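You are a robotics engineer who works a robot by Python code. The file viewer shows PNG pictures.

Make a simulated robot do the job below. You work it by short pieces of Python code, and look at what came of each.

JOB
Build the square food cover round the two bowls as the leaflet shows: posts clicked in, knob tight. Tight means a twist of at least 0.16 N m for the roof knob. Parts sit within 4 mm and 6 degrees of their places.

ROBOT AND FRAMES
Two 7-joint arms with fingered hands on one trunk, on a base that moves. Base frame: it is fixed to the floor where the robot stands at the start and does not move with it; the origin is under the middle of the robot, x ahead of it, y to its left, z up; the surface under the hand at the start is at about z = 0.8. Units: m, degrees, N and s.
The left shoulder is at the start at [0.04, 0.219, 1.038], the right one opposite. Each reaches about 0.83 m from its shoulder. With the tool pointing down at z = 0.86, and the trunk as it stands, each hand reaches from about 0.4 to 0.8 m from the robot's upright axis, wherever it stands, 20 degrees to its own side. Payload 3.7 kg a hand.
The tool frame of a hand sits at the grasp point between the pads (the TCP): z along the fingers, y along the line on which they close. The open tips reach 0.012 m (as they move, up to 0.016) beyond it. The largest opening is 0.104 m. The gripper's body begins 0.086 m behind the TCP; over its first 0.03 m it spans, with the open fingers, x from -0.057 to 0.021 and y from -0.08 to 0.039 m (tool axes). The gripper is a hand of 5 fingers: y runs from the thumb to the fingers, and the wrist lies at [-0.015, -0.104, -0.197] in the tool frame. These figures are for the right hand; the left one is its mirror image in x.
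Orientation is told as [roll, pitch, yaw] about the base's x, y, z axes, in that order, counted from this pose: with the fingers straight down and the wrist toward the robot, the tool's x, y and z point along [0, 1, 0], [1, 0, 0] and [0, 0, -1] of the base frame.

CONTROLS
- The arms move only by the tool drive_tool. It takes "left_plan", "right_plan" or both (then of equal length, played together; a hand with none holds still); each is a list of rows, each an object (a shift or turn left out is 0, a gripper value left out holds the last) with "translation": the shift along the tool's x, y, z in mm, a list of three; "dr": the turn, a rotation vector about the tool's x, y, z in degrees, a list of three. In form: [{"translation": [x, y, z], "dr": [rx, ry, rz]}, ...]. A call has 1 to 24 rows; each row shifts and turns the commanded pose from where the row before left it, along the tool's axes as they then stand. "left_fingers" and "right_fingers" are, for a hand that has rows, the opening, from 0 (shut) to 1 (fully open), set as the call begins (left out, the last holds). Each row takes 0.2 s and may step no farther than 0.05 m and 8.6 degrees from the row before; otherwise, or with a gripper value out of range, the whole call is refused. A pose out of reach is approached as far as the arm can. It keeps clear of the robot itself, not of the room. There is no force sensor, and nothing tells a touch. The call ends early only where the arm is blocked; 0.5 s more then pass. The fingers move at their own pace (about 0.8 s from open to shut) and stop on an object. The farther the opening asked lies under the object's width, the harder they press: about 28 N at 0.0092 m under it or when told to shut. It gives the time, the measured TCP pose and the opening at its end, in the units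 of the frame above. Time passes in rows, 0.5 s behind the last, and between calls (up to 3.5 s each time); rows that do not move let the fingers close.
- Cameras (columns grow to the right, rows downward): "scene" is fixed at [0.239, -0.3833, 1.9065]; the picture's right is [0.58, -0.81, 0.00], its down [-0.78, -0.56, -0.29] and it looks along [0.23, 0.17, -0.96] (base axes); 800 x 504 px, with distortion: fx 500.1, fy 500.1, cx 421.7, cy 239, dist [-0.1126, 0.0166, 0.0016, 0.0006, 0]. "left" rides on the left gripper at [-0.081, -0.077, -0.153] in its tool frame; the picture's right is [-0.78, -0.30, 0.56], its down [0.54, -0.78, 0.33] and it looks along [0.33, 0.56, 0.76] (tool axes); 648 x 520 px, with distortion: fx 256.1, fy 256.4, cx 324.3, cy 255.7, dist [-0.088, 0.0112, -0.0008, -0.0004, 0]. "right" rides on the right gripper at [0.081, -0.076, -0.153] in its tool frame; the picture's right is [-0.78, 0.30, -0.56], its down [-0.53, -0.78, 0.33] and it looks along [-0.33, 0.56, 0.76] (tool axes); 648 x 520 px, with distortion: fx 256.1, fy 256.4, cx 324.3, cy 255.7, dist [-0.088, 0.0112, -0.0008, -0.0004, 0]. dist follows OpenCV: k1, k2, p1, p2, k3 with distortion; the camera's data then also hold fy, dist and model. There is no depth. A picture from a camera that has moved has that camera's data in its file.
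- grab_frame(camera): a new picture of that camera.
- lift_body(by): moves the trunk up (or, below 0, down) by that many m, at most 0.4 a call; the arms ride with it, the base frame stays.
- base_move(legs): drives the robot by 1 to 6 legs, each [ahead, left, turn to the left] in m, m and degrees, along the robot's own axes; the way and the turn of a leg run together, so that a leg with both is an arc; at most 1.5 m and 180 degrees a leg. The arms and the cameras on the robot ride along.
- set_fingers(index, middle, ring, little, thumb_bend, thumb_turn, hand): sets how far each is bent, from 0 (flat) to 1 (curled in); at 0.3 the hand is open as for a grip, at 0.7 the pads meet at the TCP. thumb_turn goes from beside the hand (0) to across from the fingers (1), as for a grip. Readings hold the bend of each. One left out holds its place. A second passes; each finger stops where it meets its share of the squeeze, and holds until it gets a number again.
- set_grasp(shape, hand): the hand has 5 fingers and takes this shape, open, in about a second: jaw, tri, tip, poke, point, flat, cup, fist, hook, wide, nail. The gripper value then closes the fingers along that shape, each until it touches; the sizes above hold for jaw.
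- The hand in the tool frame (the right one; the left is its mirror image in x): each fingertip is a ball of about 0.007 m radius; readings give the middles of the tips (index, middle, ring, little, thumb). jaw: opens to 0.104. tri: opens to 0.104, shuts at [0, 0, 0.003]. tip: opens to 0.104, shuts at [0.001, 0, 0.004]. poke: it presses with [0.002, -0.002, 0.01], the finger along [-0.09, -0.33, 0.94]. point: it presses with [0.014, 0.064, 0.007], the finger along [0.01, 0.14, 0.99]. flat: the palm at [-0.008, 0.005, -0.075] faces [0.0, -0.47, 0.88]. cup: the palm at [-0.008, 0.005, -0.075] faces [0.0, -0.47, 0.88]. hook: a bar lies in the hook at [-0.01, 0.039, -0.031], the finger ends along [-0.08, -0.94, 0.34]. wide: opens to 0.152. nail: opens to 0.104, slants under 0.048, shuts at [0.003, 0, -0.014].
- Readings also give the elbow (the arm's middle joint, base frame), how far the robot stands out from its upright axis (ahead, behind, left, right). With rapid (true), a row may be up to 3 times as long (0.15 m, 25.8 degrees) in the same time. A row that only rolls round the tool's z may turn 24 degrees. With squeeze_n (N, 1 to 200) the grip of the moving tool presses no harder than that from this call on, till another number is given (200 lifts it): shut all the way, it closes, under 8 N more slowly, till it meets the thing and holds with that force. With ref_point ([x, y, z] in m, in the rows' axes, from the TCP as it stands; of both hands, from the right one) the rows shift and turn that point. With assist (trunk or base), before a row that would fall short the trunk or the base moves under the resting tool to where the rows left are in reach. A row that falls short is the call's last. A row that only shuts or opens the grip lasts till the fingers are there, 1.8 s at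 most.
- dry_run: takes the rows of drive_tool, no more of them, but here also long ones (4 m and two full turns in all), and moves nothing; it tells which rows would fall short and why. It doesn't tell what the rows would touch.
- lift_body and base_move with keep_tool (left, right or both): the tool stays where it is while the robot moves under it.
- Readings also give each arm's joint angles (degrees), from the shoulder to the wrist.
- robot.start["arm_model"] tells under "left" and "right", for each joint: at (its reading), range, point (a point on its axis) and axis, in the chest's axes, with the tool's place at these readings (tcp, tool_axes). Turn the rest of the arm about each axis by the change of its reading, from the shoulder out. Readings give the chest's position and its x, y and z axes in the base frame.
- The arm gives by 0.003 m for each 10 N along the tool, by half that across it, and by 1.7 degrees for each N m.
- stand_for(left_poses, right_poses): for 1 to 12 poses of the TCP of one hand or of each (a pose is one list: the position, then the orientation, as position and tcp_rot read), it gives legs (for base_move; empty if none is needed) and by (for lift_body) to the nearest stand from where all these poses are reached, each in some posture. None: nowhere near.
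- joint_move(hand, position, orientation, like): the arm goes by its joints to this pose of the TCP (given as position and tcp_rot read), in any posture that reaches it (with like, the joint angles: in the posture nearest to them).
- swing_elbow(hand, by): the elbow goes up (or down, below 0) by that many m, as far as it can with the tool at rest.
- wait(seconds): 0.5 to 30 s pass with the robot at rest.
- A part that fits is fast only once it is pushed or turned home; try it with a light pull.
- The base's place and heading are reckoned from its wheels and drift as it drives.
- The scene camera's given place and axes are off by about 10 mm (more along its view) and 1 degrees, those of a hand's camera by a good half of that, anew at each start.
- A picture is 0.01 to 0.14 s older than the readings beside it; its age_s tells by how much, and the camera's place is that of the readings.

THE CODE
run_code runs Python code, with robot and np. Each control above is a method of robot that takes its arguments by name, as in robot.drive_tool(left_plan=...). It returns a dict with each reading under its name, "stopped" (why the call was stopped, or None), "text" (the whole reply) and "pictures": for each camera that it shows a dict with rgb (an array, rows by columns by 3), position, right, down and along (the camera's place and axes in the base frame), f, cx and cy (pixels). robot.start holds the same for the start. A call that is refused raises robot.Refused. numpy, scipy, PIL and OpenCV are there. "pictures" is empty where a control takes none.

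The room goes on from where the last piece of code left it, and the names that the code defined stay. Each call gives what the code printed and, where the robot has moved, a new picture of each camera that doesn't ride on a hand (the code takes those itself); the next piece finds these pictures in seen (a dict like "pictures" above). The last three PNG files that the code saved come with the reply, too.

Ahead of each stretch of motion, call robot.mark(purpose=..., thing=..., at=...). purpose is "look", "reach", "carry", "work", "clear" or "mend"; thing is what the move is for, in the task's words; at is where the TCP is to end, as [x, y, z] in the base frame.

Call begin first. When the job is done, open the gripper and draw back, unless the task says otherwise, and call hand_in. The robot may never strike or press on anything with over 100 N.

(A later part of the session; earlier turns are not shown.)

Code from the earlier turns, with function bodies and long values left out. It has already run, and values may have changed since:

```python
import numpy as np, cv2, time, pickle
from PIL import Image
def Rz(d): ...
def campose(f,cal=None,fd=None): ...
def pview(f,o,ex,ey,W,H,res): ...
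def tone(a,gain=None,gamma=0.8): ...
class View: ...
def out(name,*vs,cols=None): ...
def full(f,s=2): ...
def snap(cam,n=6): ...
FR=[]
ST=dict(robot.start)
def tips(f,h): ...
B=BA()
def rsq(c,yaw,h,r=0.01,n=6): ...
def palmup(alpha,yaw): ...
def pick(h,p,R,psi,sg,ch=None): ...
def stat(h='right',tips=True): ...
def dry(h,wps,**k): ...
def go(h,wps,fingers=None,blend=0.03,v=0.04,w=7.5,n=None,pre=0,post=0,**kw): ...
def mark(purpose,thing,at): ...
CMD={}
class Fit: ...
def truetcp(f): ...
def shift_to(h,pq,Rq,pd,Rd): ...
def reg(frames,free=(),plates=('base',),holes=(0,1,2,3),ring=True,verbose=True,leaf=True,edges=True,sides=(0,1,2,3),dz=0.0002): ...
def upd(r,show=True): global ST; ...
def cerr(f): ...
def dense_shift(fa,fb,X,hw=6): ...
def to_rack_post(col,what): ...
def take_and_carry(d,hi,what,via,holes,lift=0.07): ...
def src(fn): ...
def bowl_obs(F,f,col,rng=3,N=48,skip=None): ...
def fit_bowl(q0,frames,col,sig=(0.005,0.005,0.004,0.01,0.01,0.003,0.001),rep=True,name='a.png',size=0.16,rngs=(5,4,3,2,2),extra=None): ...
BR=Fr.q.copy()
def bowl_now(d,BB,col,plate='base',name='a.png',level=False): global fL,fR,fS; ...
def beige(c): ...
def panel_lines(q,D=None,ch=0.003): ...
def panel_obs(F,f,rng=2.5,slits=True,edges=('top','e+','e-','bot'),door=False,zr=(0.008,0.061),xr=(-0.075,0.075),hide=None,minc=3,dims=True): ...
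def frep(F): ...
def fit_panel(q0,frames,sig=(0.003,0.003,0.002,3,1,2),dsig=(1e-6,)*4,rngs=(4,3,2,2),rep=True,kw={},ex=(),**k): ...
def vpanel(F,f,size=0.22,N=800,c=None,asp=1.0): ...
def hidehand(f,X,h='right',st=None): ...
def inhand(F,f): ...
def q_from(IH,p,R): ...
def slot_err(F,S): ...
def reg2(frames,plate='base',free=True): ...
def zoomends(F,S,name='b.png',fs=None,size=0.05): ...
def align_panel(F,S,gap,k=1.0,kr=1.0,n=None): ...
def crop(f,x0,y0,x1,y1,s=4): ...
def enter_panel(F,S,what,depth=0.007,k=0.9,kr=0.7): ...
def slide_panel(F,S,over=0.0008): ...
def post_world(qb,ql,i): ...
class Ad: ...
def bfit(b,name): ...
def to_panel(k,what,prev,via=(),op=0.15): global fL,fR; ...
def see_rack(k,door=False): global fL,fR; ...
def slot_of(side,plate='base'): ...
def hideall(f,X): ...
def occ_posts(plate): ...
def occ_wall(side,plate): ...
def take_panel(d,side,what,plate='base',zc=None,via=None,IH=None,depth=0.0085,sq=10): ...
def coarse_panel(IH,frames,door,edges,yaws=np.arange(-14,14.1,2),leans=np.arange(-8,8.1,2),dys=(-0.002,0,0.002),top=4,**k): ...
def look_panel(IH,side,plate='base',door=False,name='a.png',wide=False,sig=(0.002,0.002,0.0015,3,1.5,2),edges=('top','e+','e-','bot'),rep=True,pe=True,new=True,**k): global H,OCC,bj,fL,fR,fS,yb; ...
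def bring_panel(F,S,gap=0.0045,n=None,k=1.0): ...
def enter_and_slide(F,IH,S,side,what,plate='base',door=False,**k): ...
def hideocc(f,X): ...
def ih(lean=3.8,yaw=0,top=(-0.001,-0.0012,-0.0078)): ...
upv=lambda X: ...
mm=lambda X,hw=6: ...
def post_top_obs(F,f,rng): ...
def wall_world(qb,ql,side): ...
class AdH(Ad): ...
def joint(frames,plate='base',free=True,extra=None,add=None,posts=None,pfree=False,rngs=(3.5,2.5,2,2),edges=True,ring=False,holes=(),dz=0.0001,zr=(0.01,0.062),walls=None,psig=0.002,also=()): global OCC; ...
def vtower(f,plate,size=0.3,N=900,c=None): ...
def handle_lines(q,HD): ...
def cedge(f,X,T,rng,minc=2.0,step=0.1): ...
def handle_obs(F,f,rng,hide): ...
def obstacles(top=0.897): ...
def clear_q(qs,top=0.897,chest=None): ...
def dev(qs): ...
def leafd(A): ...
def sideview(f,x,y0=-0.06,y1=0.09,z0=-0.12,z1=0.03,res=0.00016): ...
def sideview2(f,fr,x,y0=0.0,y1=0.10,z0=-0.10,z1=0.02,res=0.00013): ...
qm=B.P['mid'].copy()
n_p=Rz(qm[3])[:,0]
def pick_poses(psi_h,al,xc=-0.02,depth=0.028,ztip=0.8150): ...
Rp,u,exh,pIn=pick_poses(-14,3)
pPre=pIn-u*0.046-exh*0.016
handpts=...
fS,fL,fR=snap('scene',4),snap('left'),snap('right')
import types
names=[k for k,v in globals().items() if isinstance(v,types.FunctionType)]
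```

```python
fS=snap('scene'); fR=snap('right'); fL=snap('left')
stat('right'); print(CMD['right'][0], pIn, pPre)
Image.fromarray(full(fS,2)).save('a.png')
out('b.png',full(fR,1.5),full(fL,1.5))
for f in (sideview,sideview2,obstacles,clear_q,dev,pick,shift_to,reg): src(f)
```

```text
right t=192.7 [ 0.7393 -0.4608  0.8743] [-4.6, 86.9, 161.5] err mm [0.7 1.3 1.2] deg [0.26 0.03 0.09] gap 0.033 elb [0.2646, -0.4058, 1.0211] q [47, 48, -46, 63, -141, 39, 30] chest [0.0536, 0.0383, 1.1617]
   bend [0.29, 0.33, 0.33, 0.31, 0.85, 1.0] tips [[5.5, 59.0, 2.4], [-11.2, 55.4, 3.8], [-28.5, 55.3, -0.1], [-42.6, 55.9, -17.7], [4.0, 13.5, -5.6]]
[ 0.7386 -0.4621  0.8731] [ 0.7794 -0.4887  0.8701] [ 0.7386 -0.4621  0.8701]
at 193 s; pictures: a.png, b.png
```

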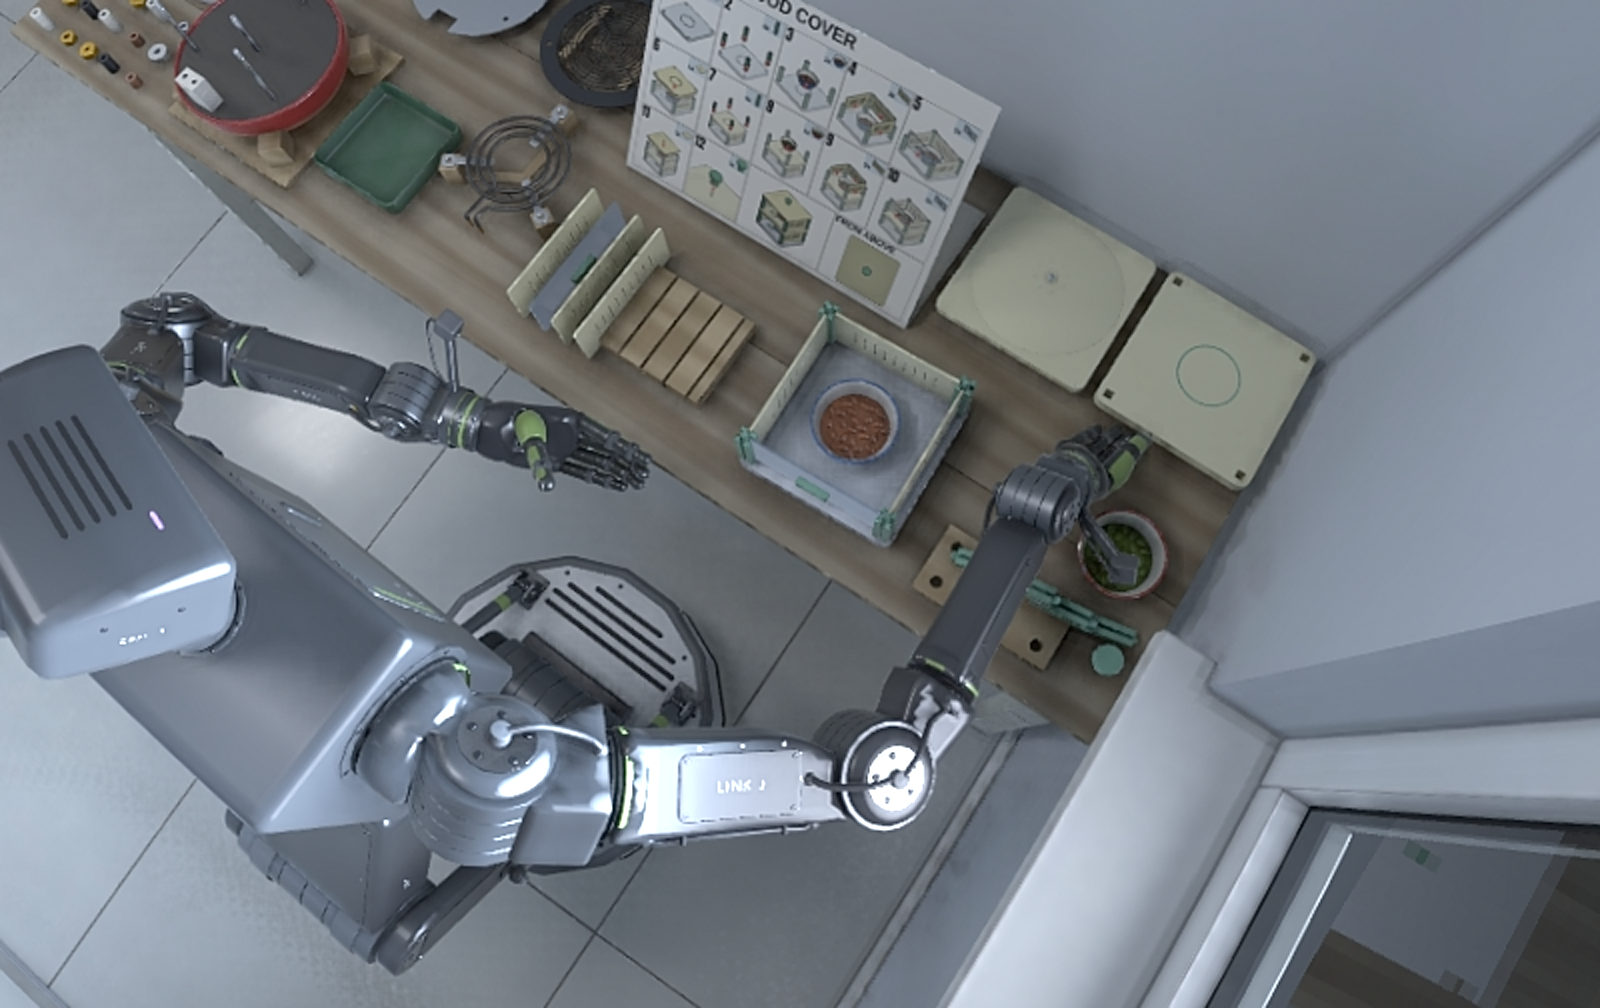

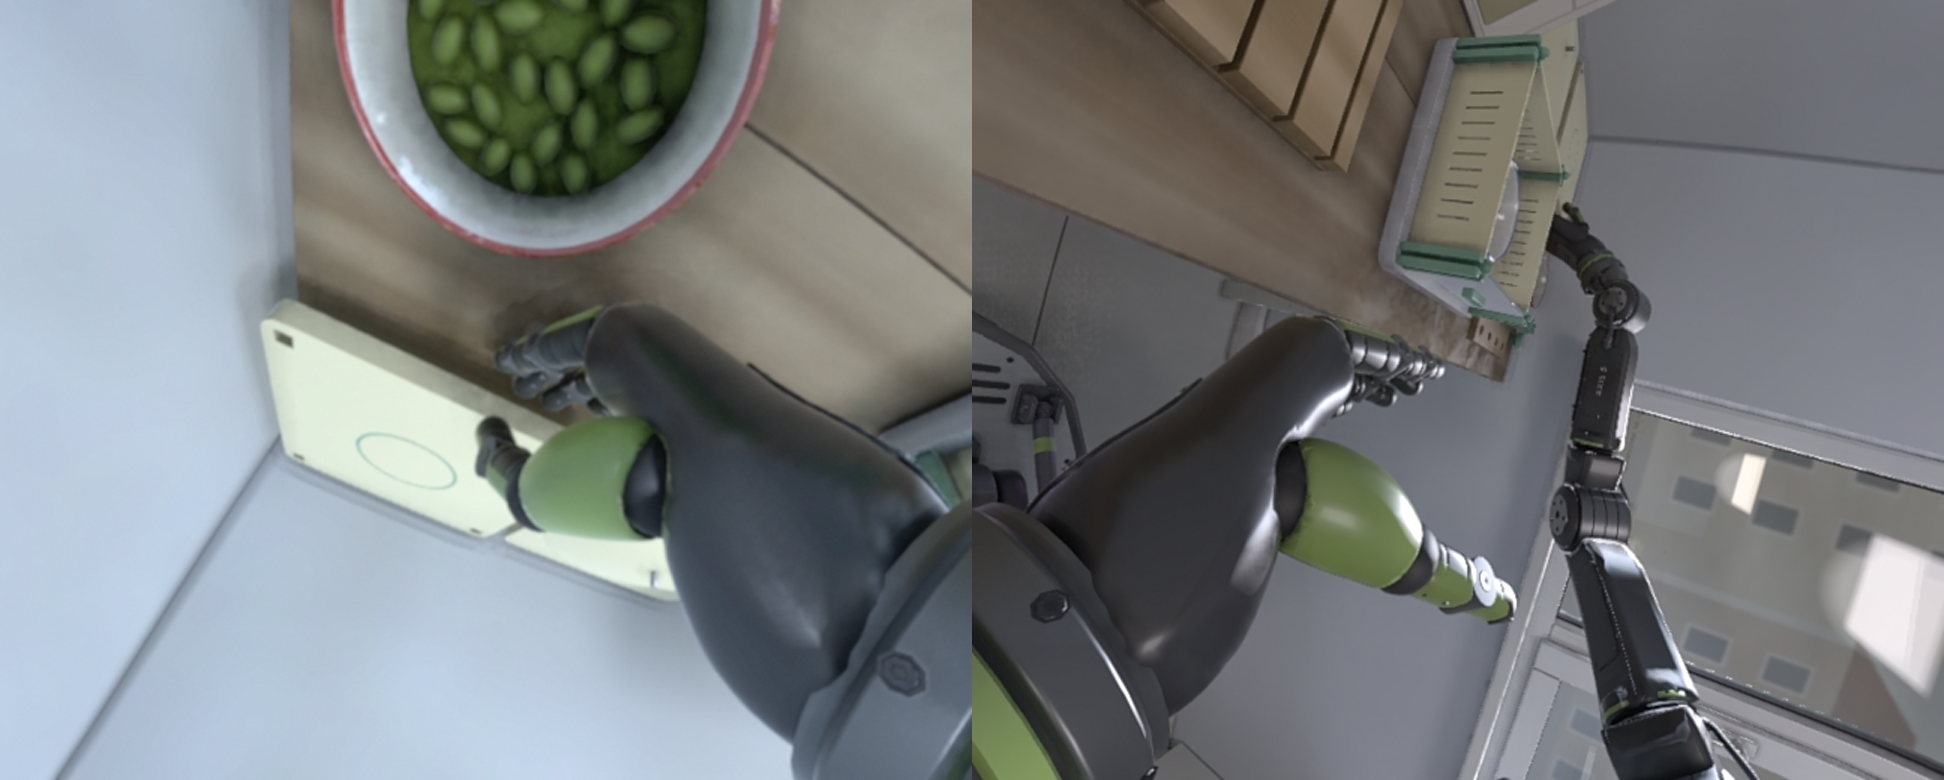

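```python
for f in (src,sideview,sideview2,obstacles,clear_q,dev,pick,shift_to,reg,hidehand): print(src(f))
v=View(fR,tips(fR,'right')[1]+[0.01,0,0.01],0.14,1100,sharp=0.7,gamma=0.7)
q=B.P['mid']
v.line(rsq(q[:3],q[3],0.1003),(255,255,0)).line(rsq(q[:3]-[0,0,0.018],q[3],0.1003),(255,0,0)).ball(tips(fR,'right'))
out('a.png',v)
print(tips(fR,'right'))
```

```text
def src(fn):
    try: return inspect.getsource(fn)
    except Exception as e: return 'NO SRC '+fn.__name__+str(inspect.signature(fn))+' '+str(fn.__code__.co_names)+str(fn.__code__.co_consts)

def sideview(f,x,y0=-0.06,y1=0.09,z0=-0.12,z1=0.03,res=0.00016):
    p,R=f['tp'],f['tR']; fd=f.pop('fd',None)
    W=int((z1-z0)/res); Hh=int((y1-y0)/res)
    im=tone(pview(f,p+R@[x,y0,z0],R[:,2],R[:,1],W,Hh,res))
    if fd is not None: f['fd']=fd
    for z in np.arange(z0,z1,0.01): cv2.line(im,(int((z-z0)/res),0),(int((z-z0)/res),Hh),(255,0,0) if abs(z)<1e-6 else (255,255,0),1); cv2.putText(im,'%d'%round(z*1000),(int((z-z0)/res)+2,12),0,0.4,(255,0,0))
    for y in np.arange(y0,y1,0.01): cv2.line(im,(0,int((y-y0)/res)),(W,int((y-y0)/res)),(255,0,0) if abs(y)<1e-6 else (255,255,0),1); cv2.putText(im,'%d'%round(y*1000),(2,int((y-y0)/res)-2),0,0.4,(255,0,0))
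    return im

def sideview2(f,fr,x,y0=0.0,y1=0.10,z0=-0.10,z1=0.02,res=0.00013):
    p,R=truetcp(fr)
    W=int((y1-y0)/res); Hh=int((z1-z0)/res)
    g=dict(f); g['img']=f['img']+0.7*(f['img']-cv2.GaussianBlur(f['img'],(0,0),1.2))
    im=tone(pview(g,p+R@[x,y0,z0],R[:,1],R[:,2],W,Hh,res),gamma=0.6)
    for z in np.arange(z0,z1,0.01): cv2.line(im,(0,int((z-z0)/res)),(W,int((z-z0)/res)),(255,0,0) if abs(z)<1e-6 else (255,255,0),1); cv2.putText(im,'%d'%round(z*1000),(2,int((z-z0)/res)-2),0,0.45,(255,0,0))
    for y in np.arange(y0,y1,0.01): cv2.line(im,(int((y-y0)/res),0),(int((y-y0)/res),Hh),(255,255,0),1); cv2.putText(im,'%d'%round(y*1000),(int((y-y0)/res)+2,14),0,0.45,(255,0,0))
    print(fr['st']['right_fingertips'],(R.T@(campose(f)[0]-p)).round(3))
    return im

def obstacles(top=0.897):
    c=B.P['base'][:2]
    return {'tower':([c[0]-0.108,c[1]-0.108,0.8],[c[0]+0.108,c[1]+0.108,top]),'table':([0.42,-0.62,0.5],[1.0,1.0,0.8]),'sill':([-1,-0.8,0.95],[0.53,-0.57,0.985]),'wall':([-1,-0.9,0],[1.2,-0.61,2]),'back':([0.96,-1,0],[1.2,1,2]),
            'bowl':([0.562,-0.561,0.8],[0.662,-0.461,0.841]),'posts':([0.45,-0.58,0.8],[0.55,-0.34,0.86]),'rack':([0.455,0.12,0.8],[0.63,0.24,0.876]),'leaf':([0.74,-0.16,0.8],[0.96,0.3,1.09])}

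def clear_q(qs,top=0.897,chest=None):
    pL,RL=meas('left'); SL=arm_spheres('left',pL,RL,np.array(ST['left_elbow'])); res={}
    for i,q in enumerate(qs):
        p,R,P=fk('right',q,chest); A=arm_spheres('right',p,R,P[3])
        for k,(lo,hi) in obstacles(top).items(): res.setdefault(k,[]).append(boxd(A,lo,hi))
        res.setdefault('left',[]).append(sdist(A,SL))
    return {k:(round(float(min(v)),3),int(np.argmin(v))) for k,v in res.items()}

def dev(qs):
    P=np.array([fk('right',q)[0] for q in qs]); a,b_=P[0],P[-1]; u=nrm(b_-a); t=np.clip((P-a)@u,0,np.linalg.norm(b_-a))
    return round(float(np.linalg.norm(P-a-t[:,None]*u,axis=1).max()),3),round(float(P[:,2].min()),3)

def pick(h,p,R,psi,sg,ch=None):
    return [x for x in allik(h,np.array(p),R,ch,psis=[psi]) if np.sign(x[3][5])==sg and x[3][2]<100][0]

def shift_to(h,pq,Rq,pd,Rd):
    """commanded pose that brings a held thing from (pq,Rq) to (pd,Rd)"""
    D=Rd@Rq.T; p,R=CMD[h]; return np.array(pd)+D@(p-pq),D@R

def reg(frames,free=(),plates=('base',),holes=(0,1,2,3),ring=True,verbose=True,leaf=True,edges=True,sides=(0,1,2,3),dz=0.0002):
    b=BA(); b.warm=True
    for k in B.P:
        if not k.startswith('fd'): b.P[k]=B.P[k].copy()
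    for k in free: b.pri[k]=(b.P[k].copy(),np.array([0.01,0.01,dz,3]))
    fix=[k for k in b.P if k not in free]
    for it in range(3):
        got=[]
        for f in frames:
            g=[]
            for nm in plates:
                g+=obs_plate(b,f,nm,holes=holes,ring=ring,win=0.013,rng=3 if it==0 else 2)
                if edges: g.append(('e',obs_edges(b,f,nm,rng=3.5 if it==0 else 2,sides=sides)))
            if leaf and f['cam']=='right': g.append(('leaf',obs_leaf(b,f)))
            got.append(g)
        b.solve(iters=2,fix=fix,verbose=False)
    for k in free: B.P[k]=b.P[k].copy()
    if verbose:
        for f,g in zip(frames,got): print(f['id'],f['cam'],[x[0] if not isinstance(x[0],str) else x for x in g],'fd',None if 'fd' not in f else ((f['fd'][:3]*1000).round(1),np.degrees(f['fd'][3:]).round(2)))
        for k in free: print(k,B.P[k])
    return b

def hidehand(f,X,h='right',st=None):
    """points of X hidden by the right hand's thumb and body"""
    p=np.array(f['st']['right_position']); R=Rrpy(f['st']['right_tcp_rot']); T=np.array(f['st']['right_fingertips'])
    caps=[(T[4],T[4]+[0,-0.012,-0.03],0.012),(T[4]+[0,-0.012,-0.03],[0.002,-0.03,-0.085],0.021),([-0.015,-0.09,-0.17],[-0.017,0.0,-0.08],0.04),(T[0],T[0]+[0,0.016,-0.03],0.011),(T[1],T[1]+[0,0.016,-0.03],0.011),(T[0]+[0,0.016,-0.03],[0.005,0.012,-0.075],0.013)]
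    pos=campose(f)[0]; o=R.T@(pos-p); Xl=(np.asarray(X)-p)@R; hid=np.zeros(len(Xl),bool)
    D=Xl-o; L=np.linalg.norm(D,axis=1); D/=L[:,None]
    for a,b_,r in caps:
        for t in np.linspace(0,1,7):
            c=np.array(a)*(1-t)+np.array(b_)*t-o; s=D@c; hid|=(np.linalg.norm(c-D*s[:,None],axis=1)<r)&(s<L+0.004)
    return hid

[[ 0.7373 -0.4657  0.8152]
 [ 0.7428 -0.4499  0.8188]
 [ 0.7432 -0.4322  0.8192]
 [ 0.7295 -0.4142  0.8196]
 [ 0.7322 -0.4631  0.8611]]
at 193 s; pictures: a.png
```

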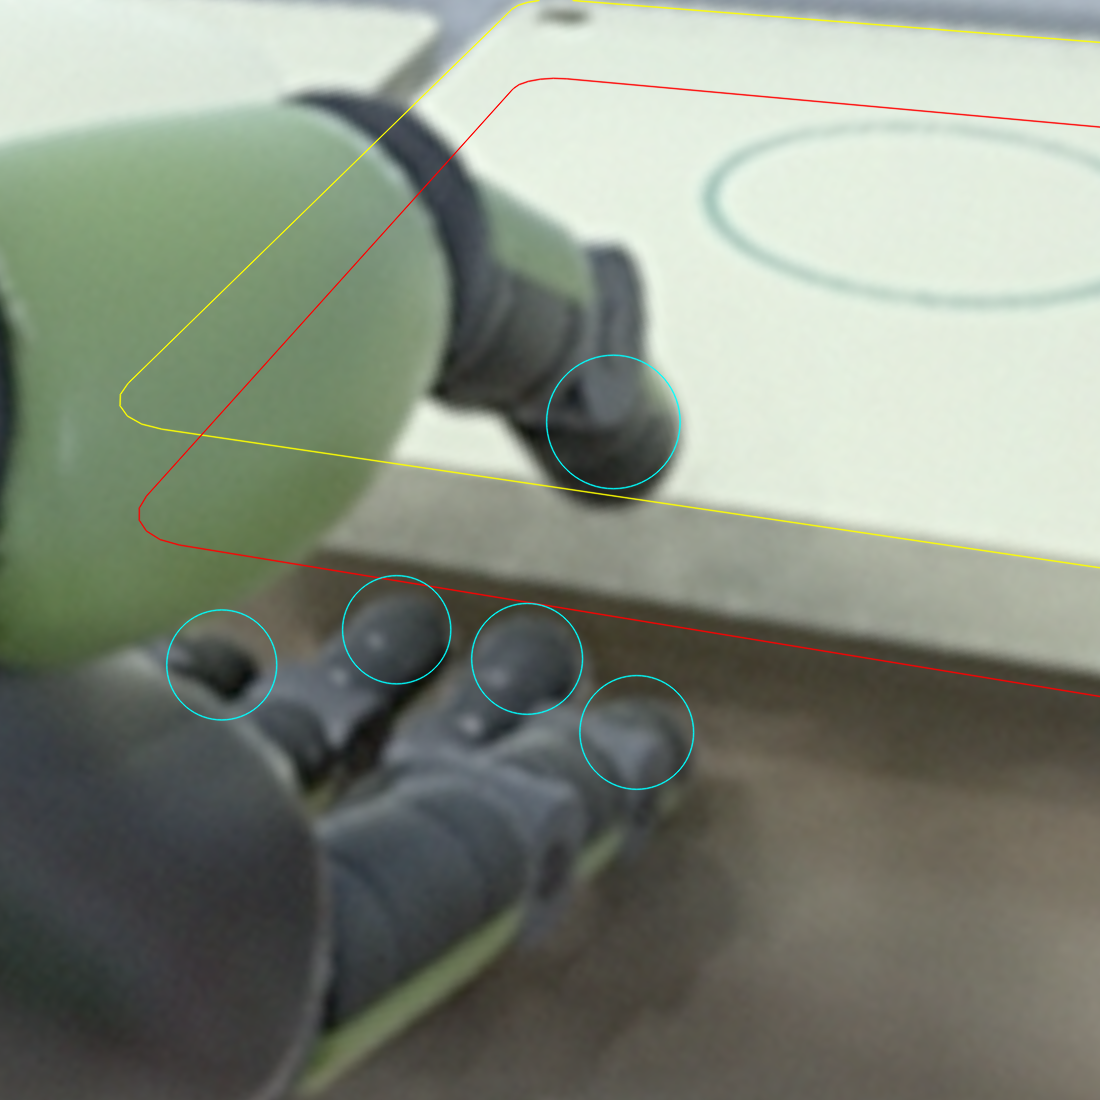

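```python
dz=np.array([0,0,-0.0012])
mark('reach','middle plate',pIn+dz)
p1=pPre+dz+u*0.001; p2=pPre+dz+(pIn-pPre)*0.45
r=go('right',[(p1,Rp,0.004),(p2,Rp,0.006)],blend=0.001)
stat('right')
fR=snap('right'); fS=snap('scene')
q0=B.P['mid'].copy(); b=reg([fS,fR],free=('mid',),plates=('mid',),leaf=False); print((B.P['mid']-q0)*[1000,1000,1000,1])
v=View(fR,tips(fR,'right')[1]+[0.0,0,0.01],0.14,1000,sharp=0.7,gamma=0.7)
q=B.P['mid']
v.line(rsq(q[:3],q[3],0.1003),(255,255,0)).line(rsq(q[:3]-[0,0,0.018],q[3],0.1003),(255,0,0)).ball(tips(fR,'right'))
v2=View(fS,q[:3]+[-0.03,0,0],0.36,900,up=(1,0,0),sharp=0.7).line(rsq(q0[:3],q0[3],0.1003),(255,0,0))
out('a.png',v,v2)
print(tips(fR,'right'))
```

```text
right t=194.3 [ 0.756  -0.4744  0.8697] [-6.0, 86.8, 160.0] err mm [-0.9 -0.3  0.8] deg [ 0.37  0.1  -0.01] gap 0.033 elb [0.2822, -0.3898, 1.0235] q [51, 44, -46, 53, -136, 37, 23] chest [0.0507, 0.0388, 1.1609]
   bend [0.29, 0.33, 0.33, 0.31, 0.85, 1.0] tips [[5.5, 59.0, 2.4], [-11.2, 55.4, 3.8], [-28.5, 55.3, -0.1], [-42.6, 55.9, -17.7], [4.0, 13.5, -5.6]]
227 scene [0, 1, 2, 3, ('ring', 36), ('e', 82)] fd None
226 right [3, ('ring', 35), ('e', 80)] fd (array([-2.2,  0.1, -0.6]), array([0.05, 0.06, 0.  ]))
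mid [ 0.8512 -0.4865  0.8402  1.5098]
[ 0.0898 -0.012  -0.1415 -0.0341]
[[ 0.7539 -0.4792  0.8106]
 [ 0.7595 -0.4634  0.8142]
 [ 0.7599 -0.4457  0.8147]
 [ 0.7462 -0.4277  0.8151]
 [ 0.7489 -0.4767  0.8565]]
at 194 s; pictures: scene, a.png
```

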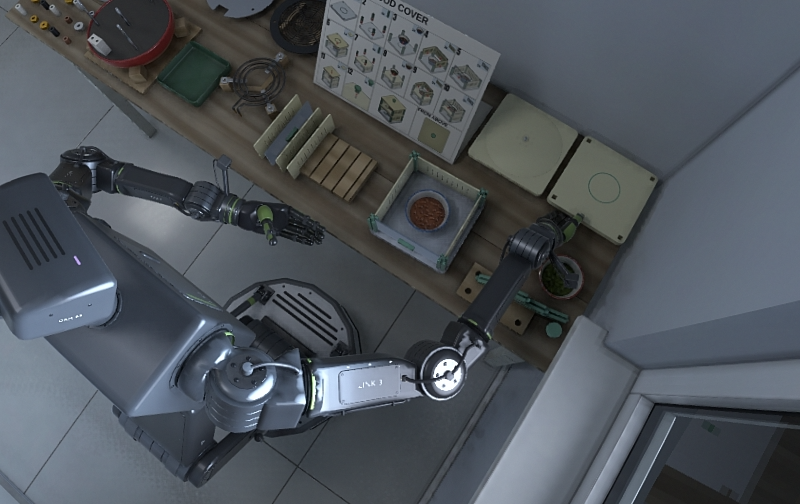

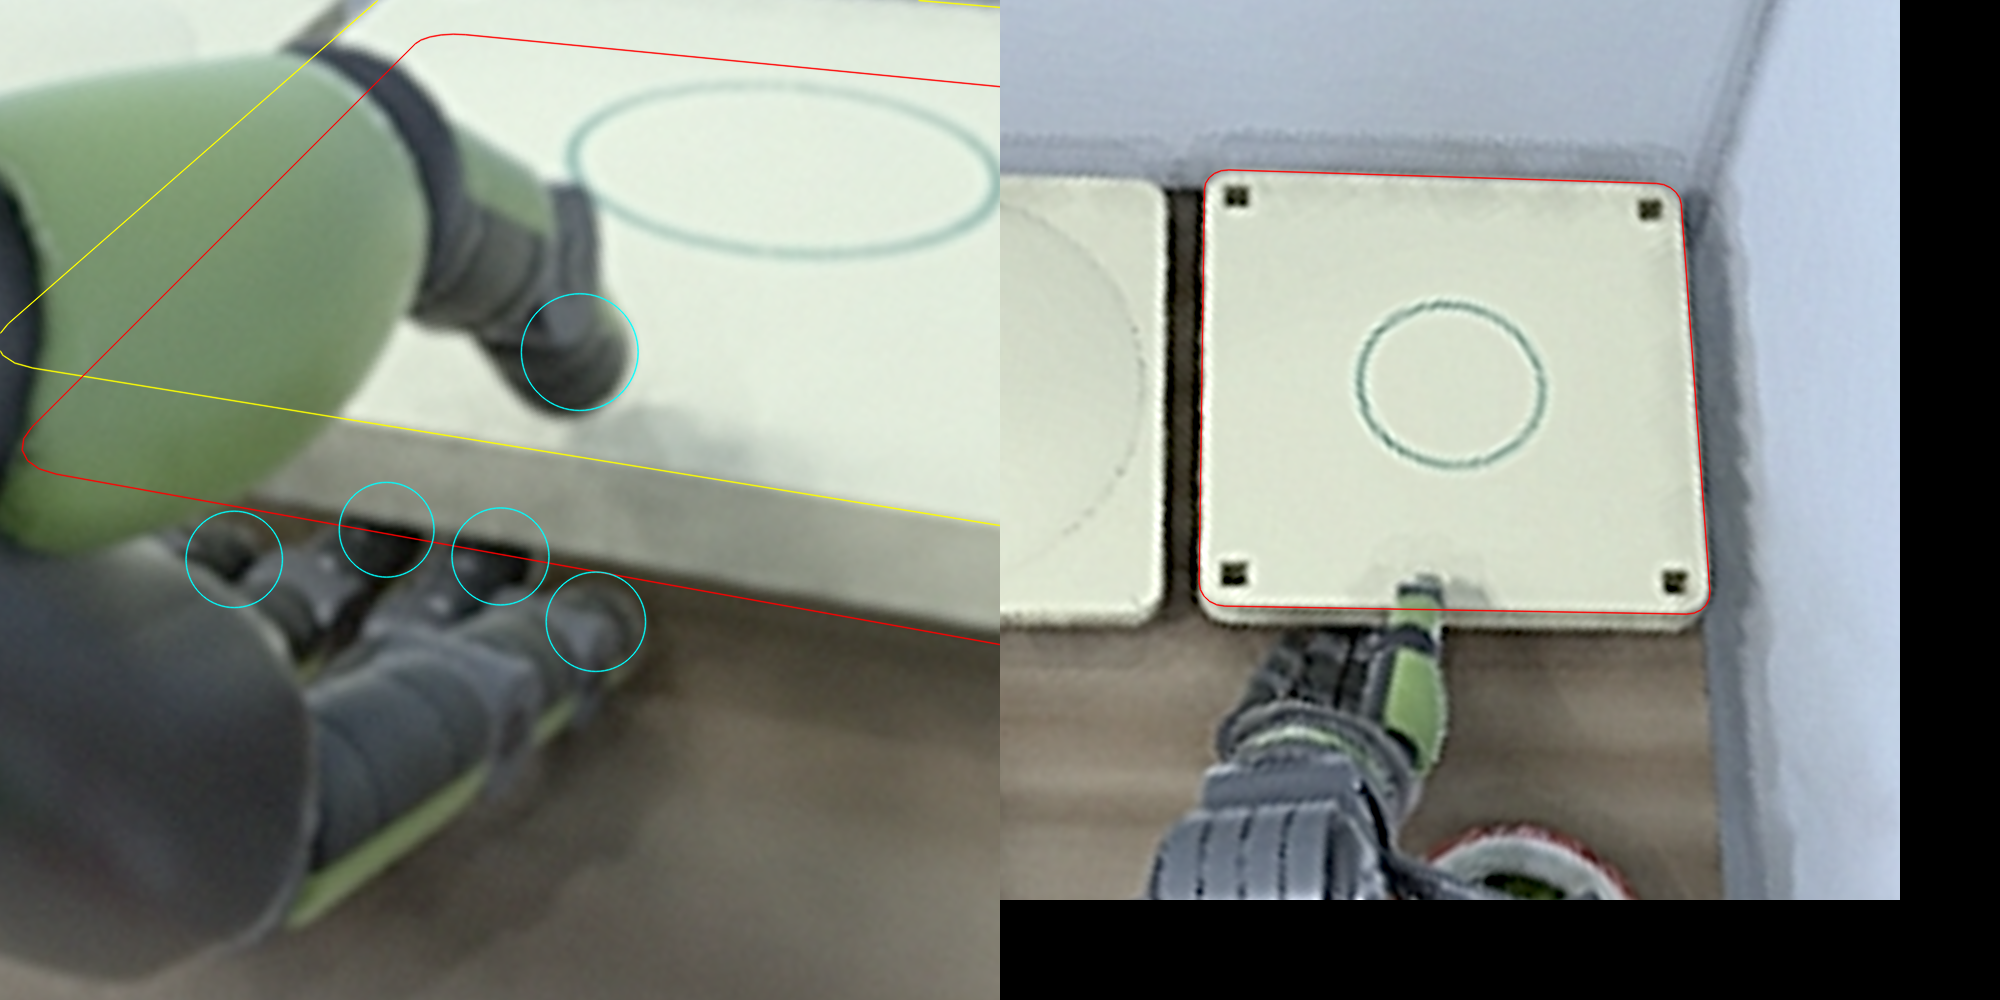

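```python
r=go('right',[(pIn+[0.001,0,-0.0008],Rp,0.007)])
stat('right')
fR=snap('right'); fS=snap('scene')
q0=B.P['mid'].copy(); b=reg([fS,fR],free=('mid',),plates=('mid',),leaf=False); print((B.P['mid']-q0)*[1000,1000,1000,1])
def showmid(fR,fS,q=None,R=None,name='a.png'):
    q=B.P['mid'] if q is None else q
    v=View(fR,tips(fR,'right')[1]+[-0.015,0,0.01],0.14,1000,sharp=0.7,gamma=0.7)
    v.line(rsq(q[:3],q[3],0.1003),(255,255,0)).line(rsq(q[:3]-[0,0,0.018],q[3],0.1003),(255,0,0)).ball(tips(fR,'right'))
    v2=View(fS,q[:3]+[-0.03,0,0],0.36,900,up=(1,0,0),sharp=0.7).line(rsq(q0[:3],q0[3],0.1003),(255,0,0))
    out(name,v,v2)
showmid(fR,fS)
p,R=truetcp(fR); T=p+np.array(ST['right_fingertips'])@R.T
print(T); print(((T-B.P['mid'][:3])@Rz(B.P['mid'][3])+[0.1003,0,0])*1000)
```

```text
right t=195.8 [ 0.78   -0.4872  0.8698] [-5.5, 86.7, 160.3] err mm [-0.4  1.5  0.5] deg [ 0.38  0.2  -0.21] gap 0.033 elb [0.3115, -0.3675, 1.0319] q [57, 39, -47, 38, -129, 33, 10] chest [0.051, 0.039, 1.1609]
   bend [0.29, 0.33, 0.33, 0.33, 0.85, 1.0] tips [[5.5, 59.0, 2.4], [-10.3, 54.5, 3.3], [-28.5, 55.3, -0.1], [-42.5, 56.1, -18.2], [4.0, 13.5, -5.6]]
229 scene [0, 1, 2, 3, ('ring', 36), ('e', 82)] fd None
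228 right [3, ('ring', 30), ('e', 78)] fd (array([-2.4, -0.7,  0.9]), array([0.1 , 0.1 , 0.04]))
mid [ 0.8634 -0.492   0.84    0.4307]
[12.2236 -5.587  -0.2329 -1.079 ]
[[ 0.7753 -0.4925  0.8116]
 [ 0.7803 -0.4775  0.8162]
 [ 0.7814 -0.459   0.8157]
 [ 0.7672 -0.441   0.8161]
 [ 0.7704 -0.4901  0.8575]]
[[ 12.1535   0.1747 -28.397 ]
 [ 17.2578  15.1409 -23.8517]
 [ 18.5168  33.6242 -24.325 ]
 [  4.5155  51.737  -23.952 ]
 [  7.3452   2.6568  17.5075]]
at 196 s; pictures: scene, a.png
```

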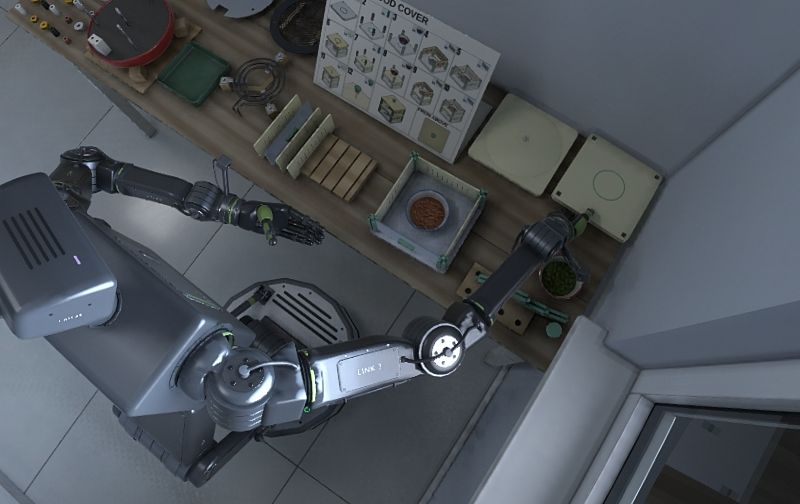

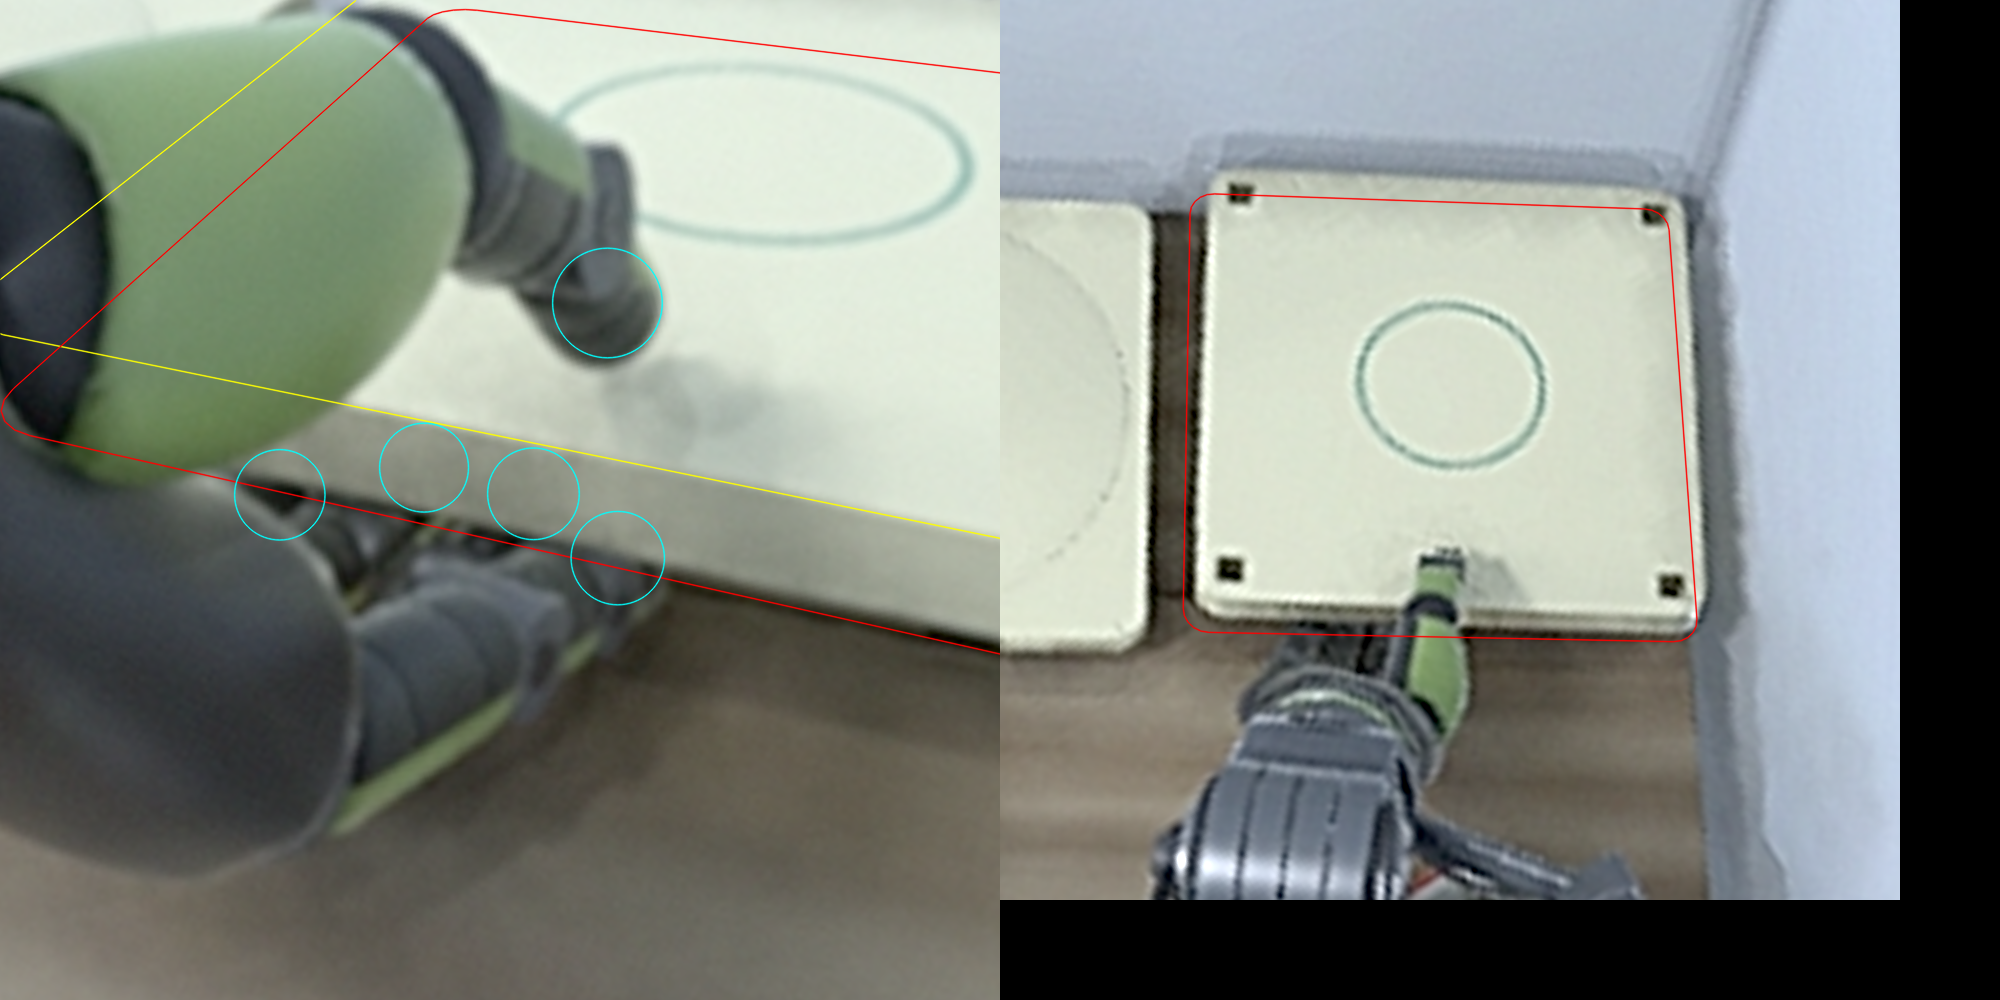

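```python
fR2=snap('right',12); fR2['fd']=fR['fd'].copy()
p,R=truetcp(fR2)
v=View(fR2,p+R@[-0.012,0.057,-0.02],0.08,1000,sharp=1.0,gamma=0.55)
v0=View(FR[226],truetcp(FR[226])[0]+truetcp(FR[226])[1]@[-0.012,0.057,-0.02],0.08,1000,sharp=1.0,gamma=0.55)
out('a.png',v0,v)
fL=snap('left',12)
v3=View(fL,p+R@[-0.012,0.04,-0.02],0.2,1000,sharp=1.0,gamma=0.7)
v4=View(fS,B.P['mid'][:3]+[0.06,0,0],0.3,1000,up=(1,0,0),sharp=0.7)
out('b.png',v3,v4)
print([ (f['id'],f['cam'],f['st']['right_bend'][:2]) for f in FR[212:]])
```

```text
[(212, 'right', [0.64, 0.63]), (213, 'scene', [0.46, 0.5]), (214, 'left', [0.46, 0.5]), (215, 'right', [0.46, 0.5]), (216, 'right', [0.46, 0.5]), (217, 'scene', [0.32, 0.3]), (218, 'left', [0.32, 0.3]), (219, 'right', [0.32, 0.3]), (220, 'scene', [0.29, 0.33]), (221, 'left', [0.29, 0.33]), (222, 'right', [0.29, 0.33]), (223, 'scene', [0.29, 0.33]), (224, 'right', [0.29, 0.33]), (225, 'left', [0.29, 0.33]), (226, 'right', [0.29, 0.33]), (227, 'scene', [0.29, 0.33]), (228, 'right', [0.29, 0.33]), (229, 'scene', [0.29, 0.33]), (230, 'right', [0.29, 0.33]), (231, 'left', [0.29, 0.33])]
at 196 s; pictures: a.png, b.png
```

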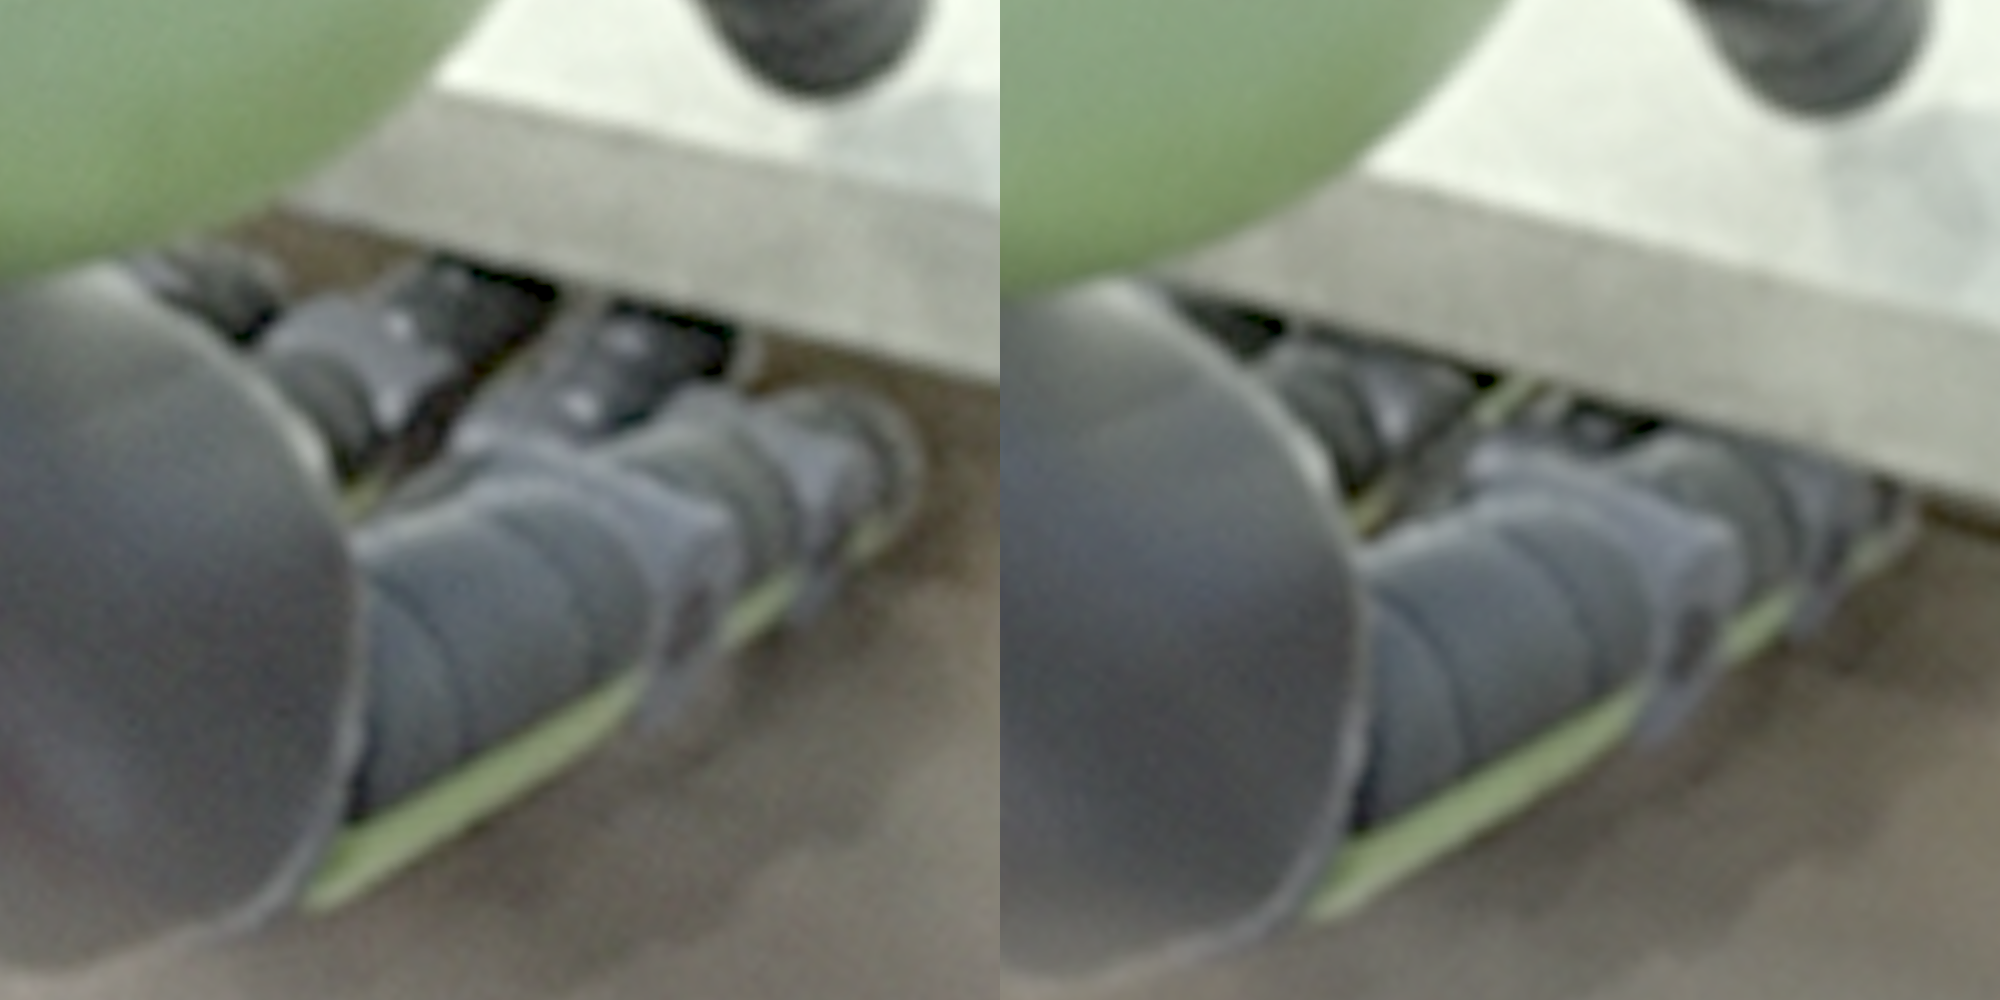

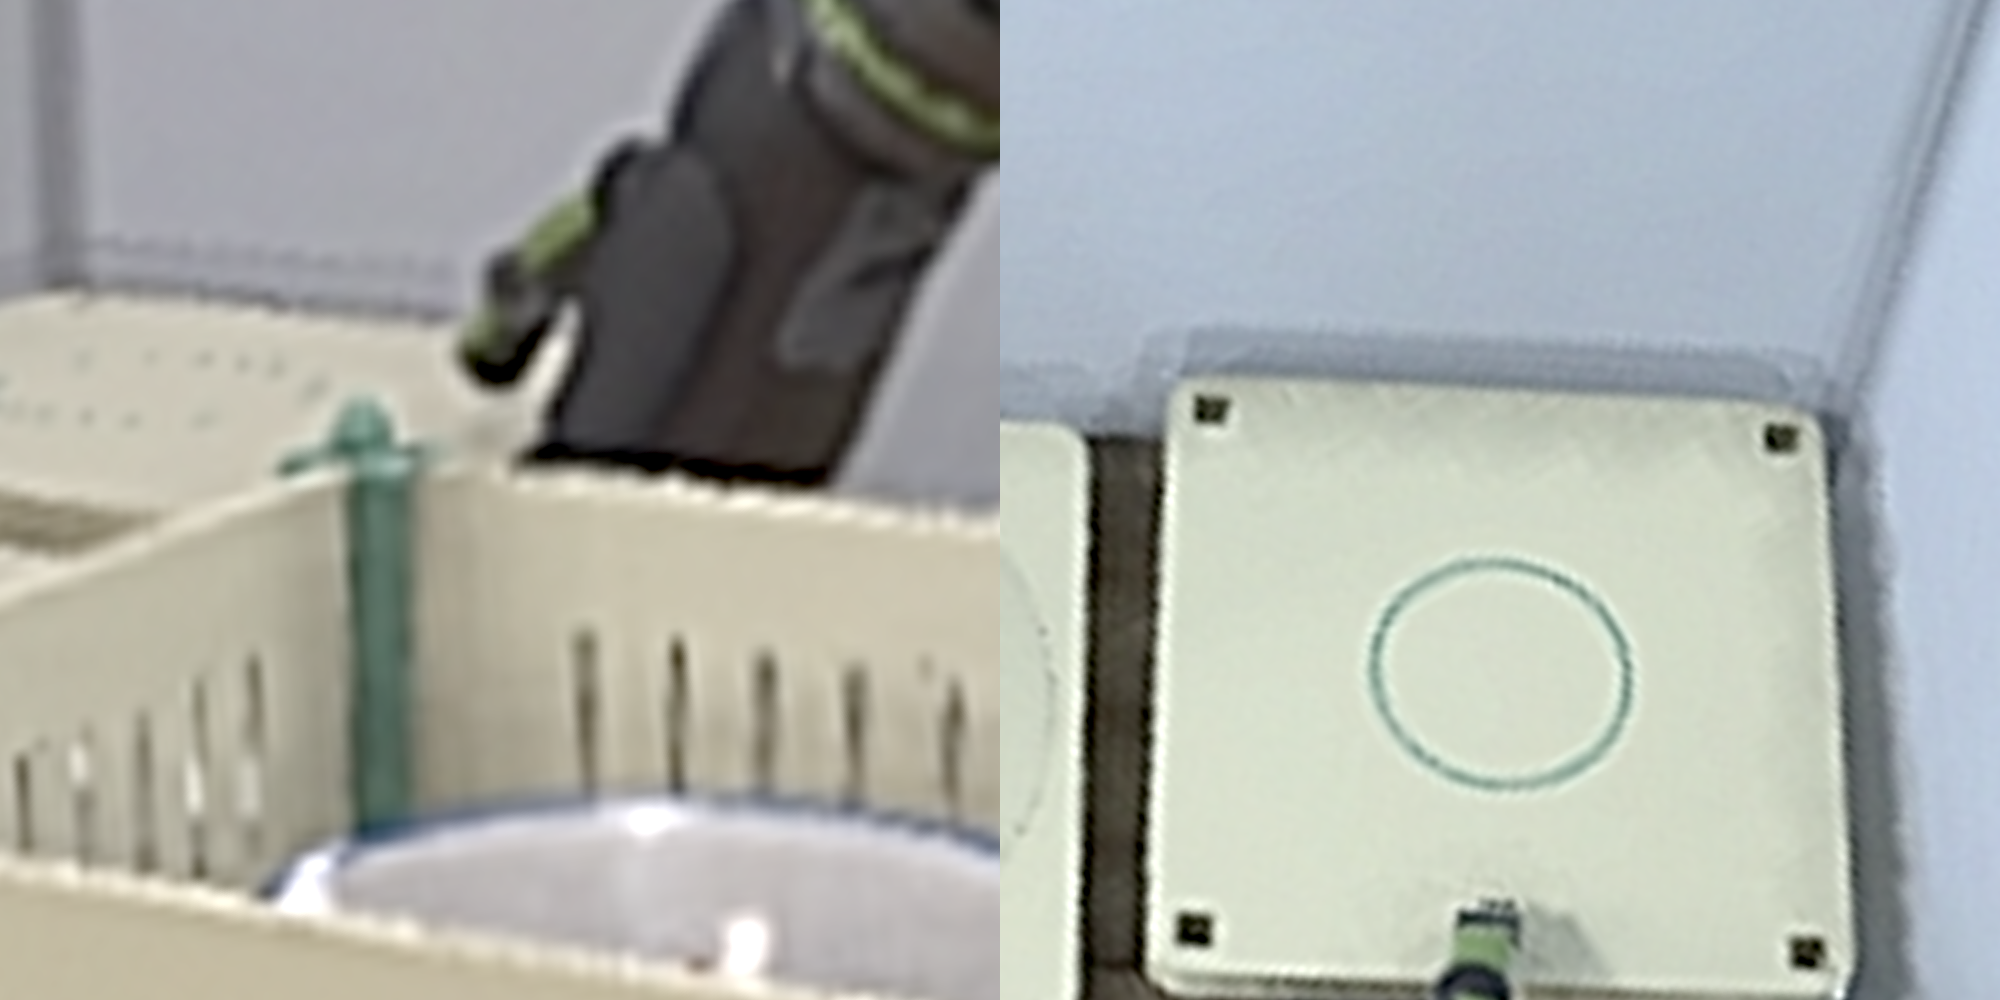

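```python
def depthrep(f):
    p,R=truetcp(f); T=p+np.array(f['st']['right_fingertips'])@R.T
    print('tips depth,lat,z rel top:',(((T-B.P['mid'][:3])@Rz(B.P['mid'][3])+[0.1003,0,0])*1000).round(1).tolist(),'cerr',(cerr(f)*1000).round(1))
pI2=CMD['right'][0]+u*0.016
mark('reach','middle plate',pI2)
r=go('right',[(CMD['right'][0]+u*0.007,Rp,0.004)])
stat('right')
fR=snap('right'); fS=snap('scene')
q0=B.P['mid'].copy(); b=reg([fS,fR],free=('mid',),plates=('mid',),leaf=False); print((B.P['mid']-q0)*[1000,1000,1000,1])
showmid(fR,fS); depthrep(fR)
```

```text
right t=196.7 [ 0.7874 -0.487   0.8708] [-6.6, 87.0, 159.5] err mm [0.3 3.4 1.5] deg [ 0.33 -0.1   0.09] gap 0.033 elb [0.3229, -0.36, 1.0414] q [59, 37, -47, 33, -127, 32, 6] chest [0.0511, 0.0389, 1.161]
   bend [0.29, 0.33, 0.33, 0.34, 0.85, 1.0] tips [[5.5, 59.0, 2.4], [-10.2, 55.4, 0.8], [-28.5, 55.3, -0.1], [-42.2, 53.9, -18.3], [4.0, 13.5, -5.6]]
233 scene [0, 2, 3, ('ring', 36), ('e', 74)] fd None
232 right [3, ('ring', 22), ('e', 59)] fd (array([-2.4, -1.7, -1.3]), array([ 0.1 , -0.38, -0.07]))
mid [ 0.8712 -0.4952  0.8399 -0.0705]
[ 7.7665 -3.187  -0.1441 -0.5012]
tips depth,lat,z rel top: [[12.6, 1.7, -29.5], [15.0, 17.3, -25.7], [18.5, 35.3, -25.4], [4.2, 52.9, -23.0], [7.2, 4.2, 16.3]] cerr [-2.1  1.7  0.1]
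at 197 s; pictures: scene, a.png
```

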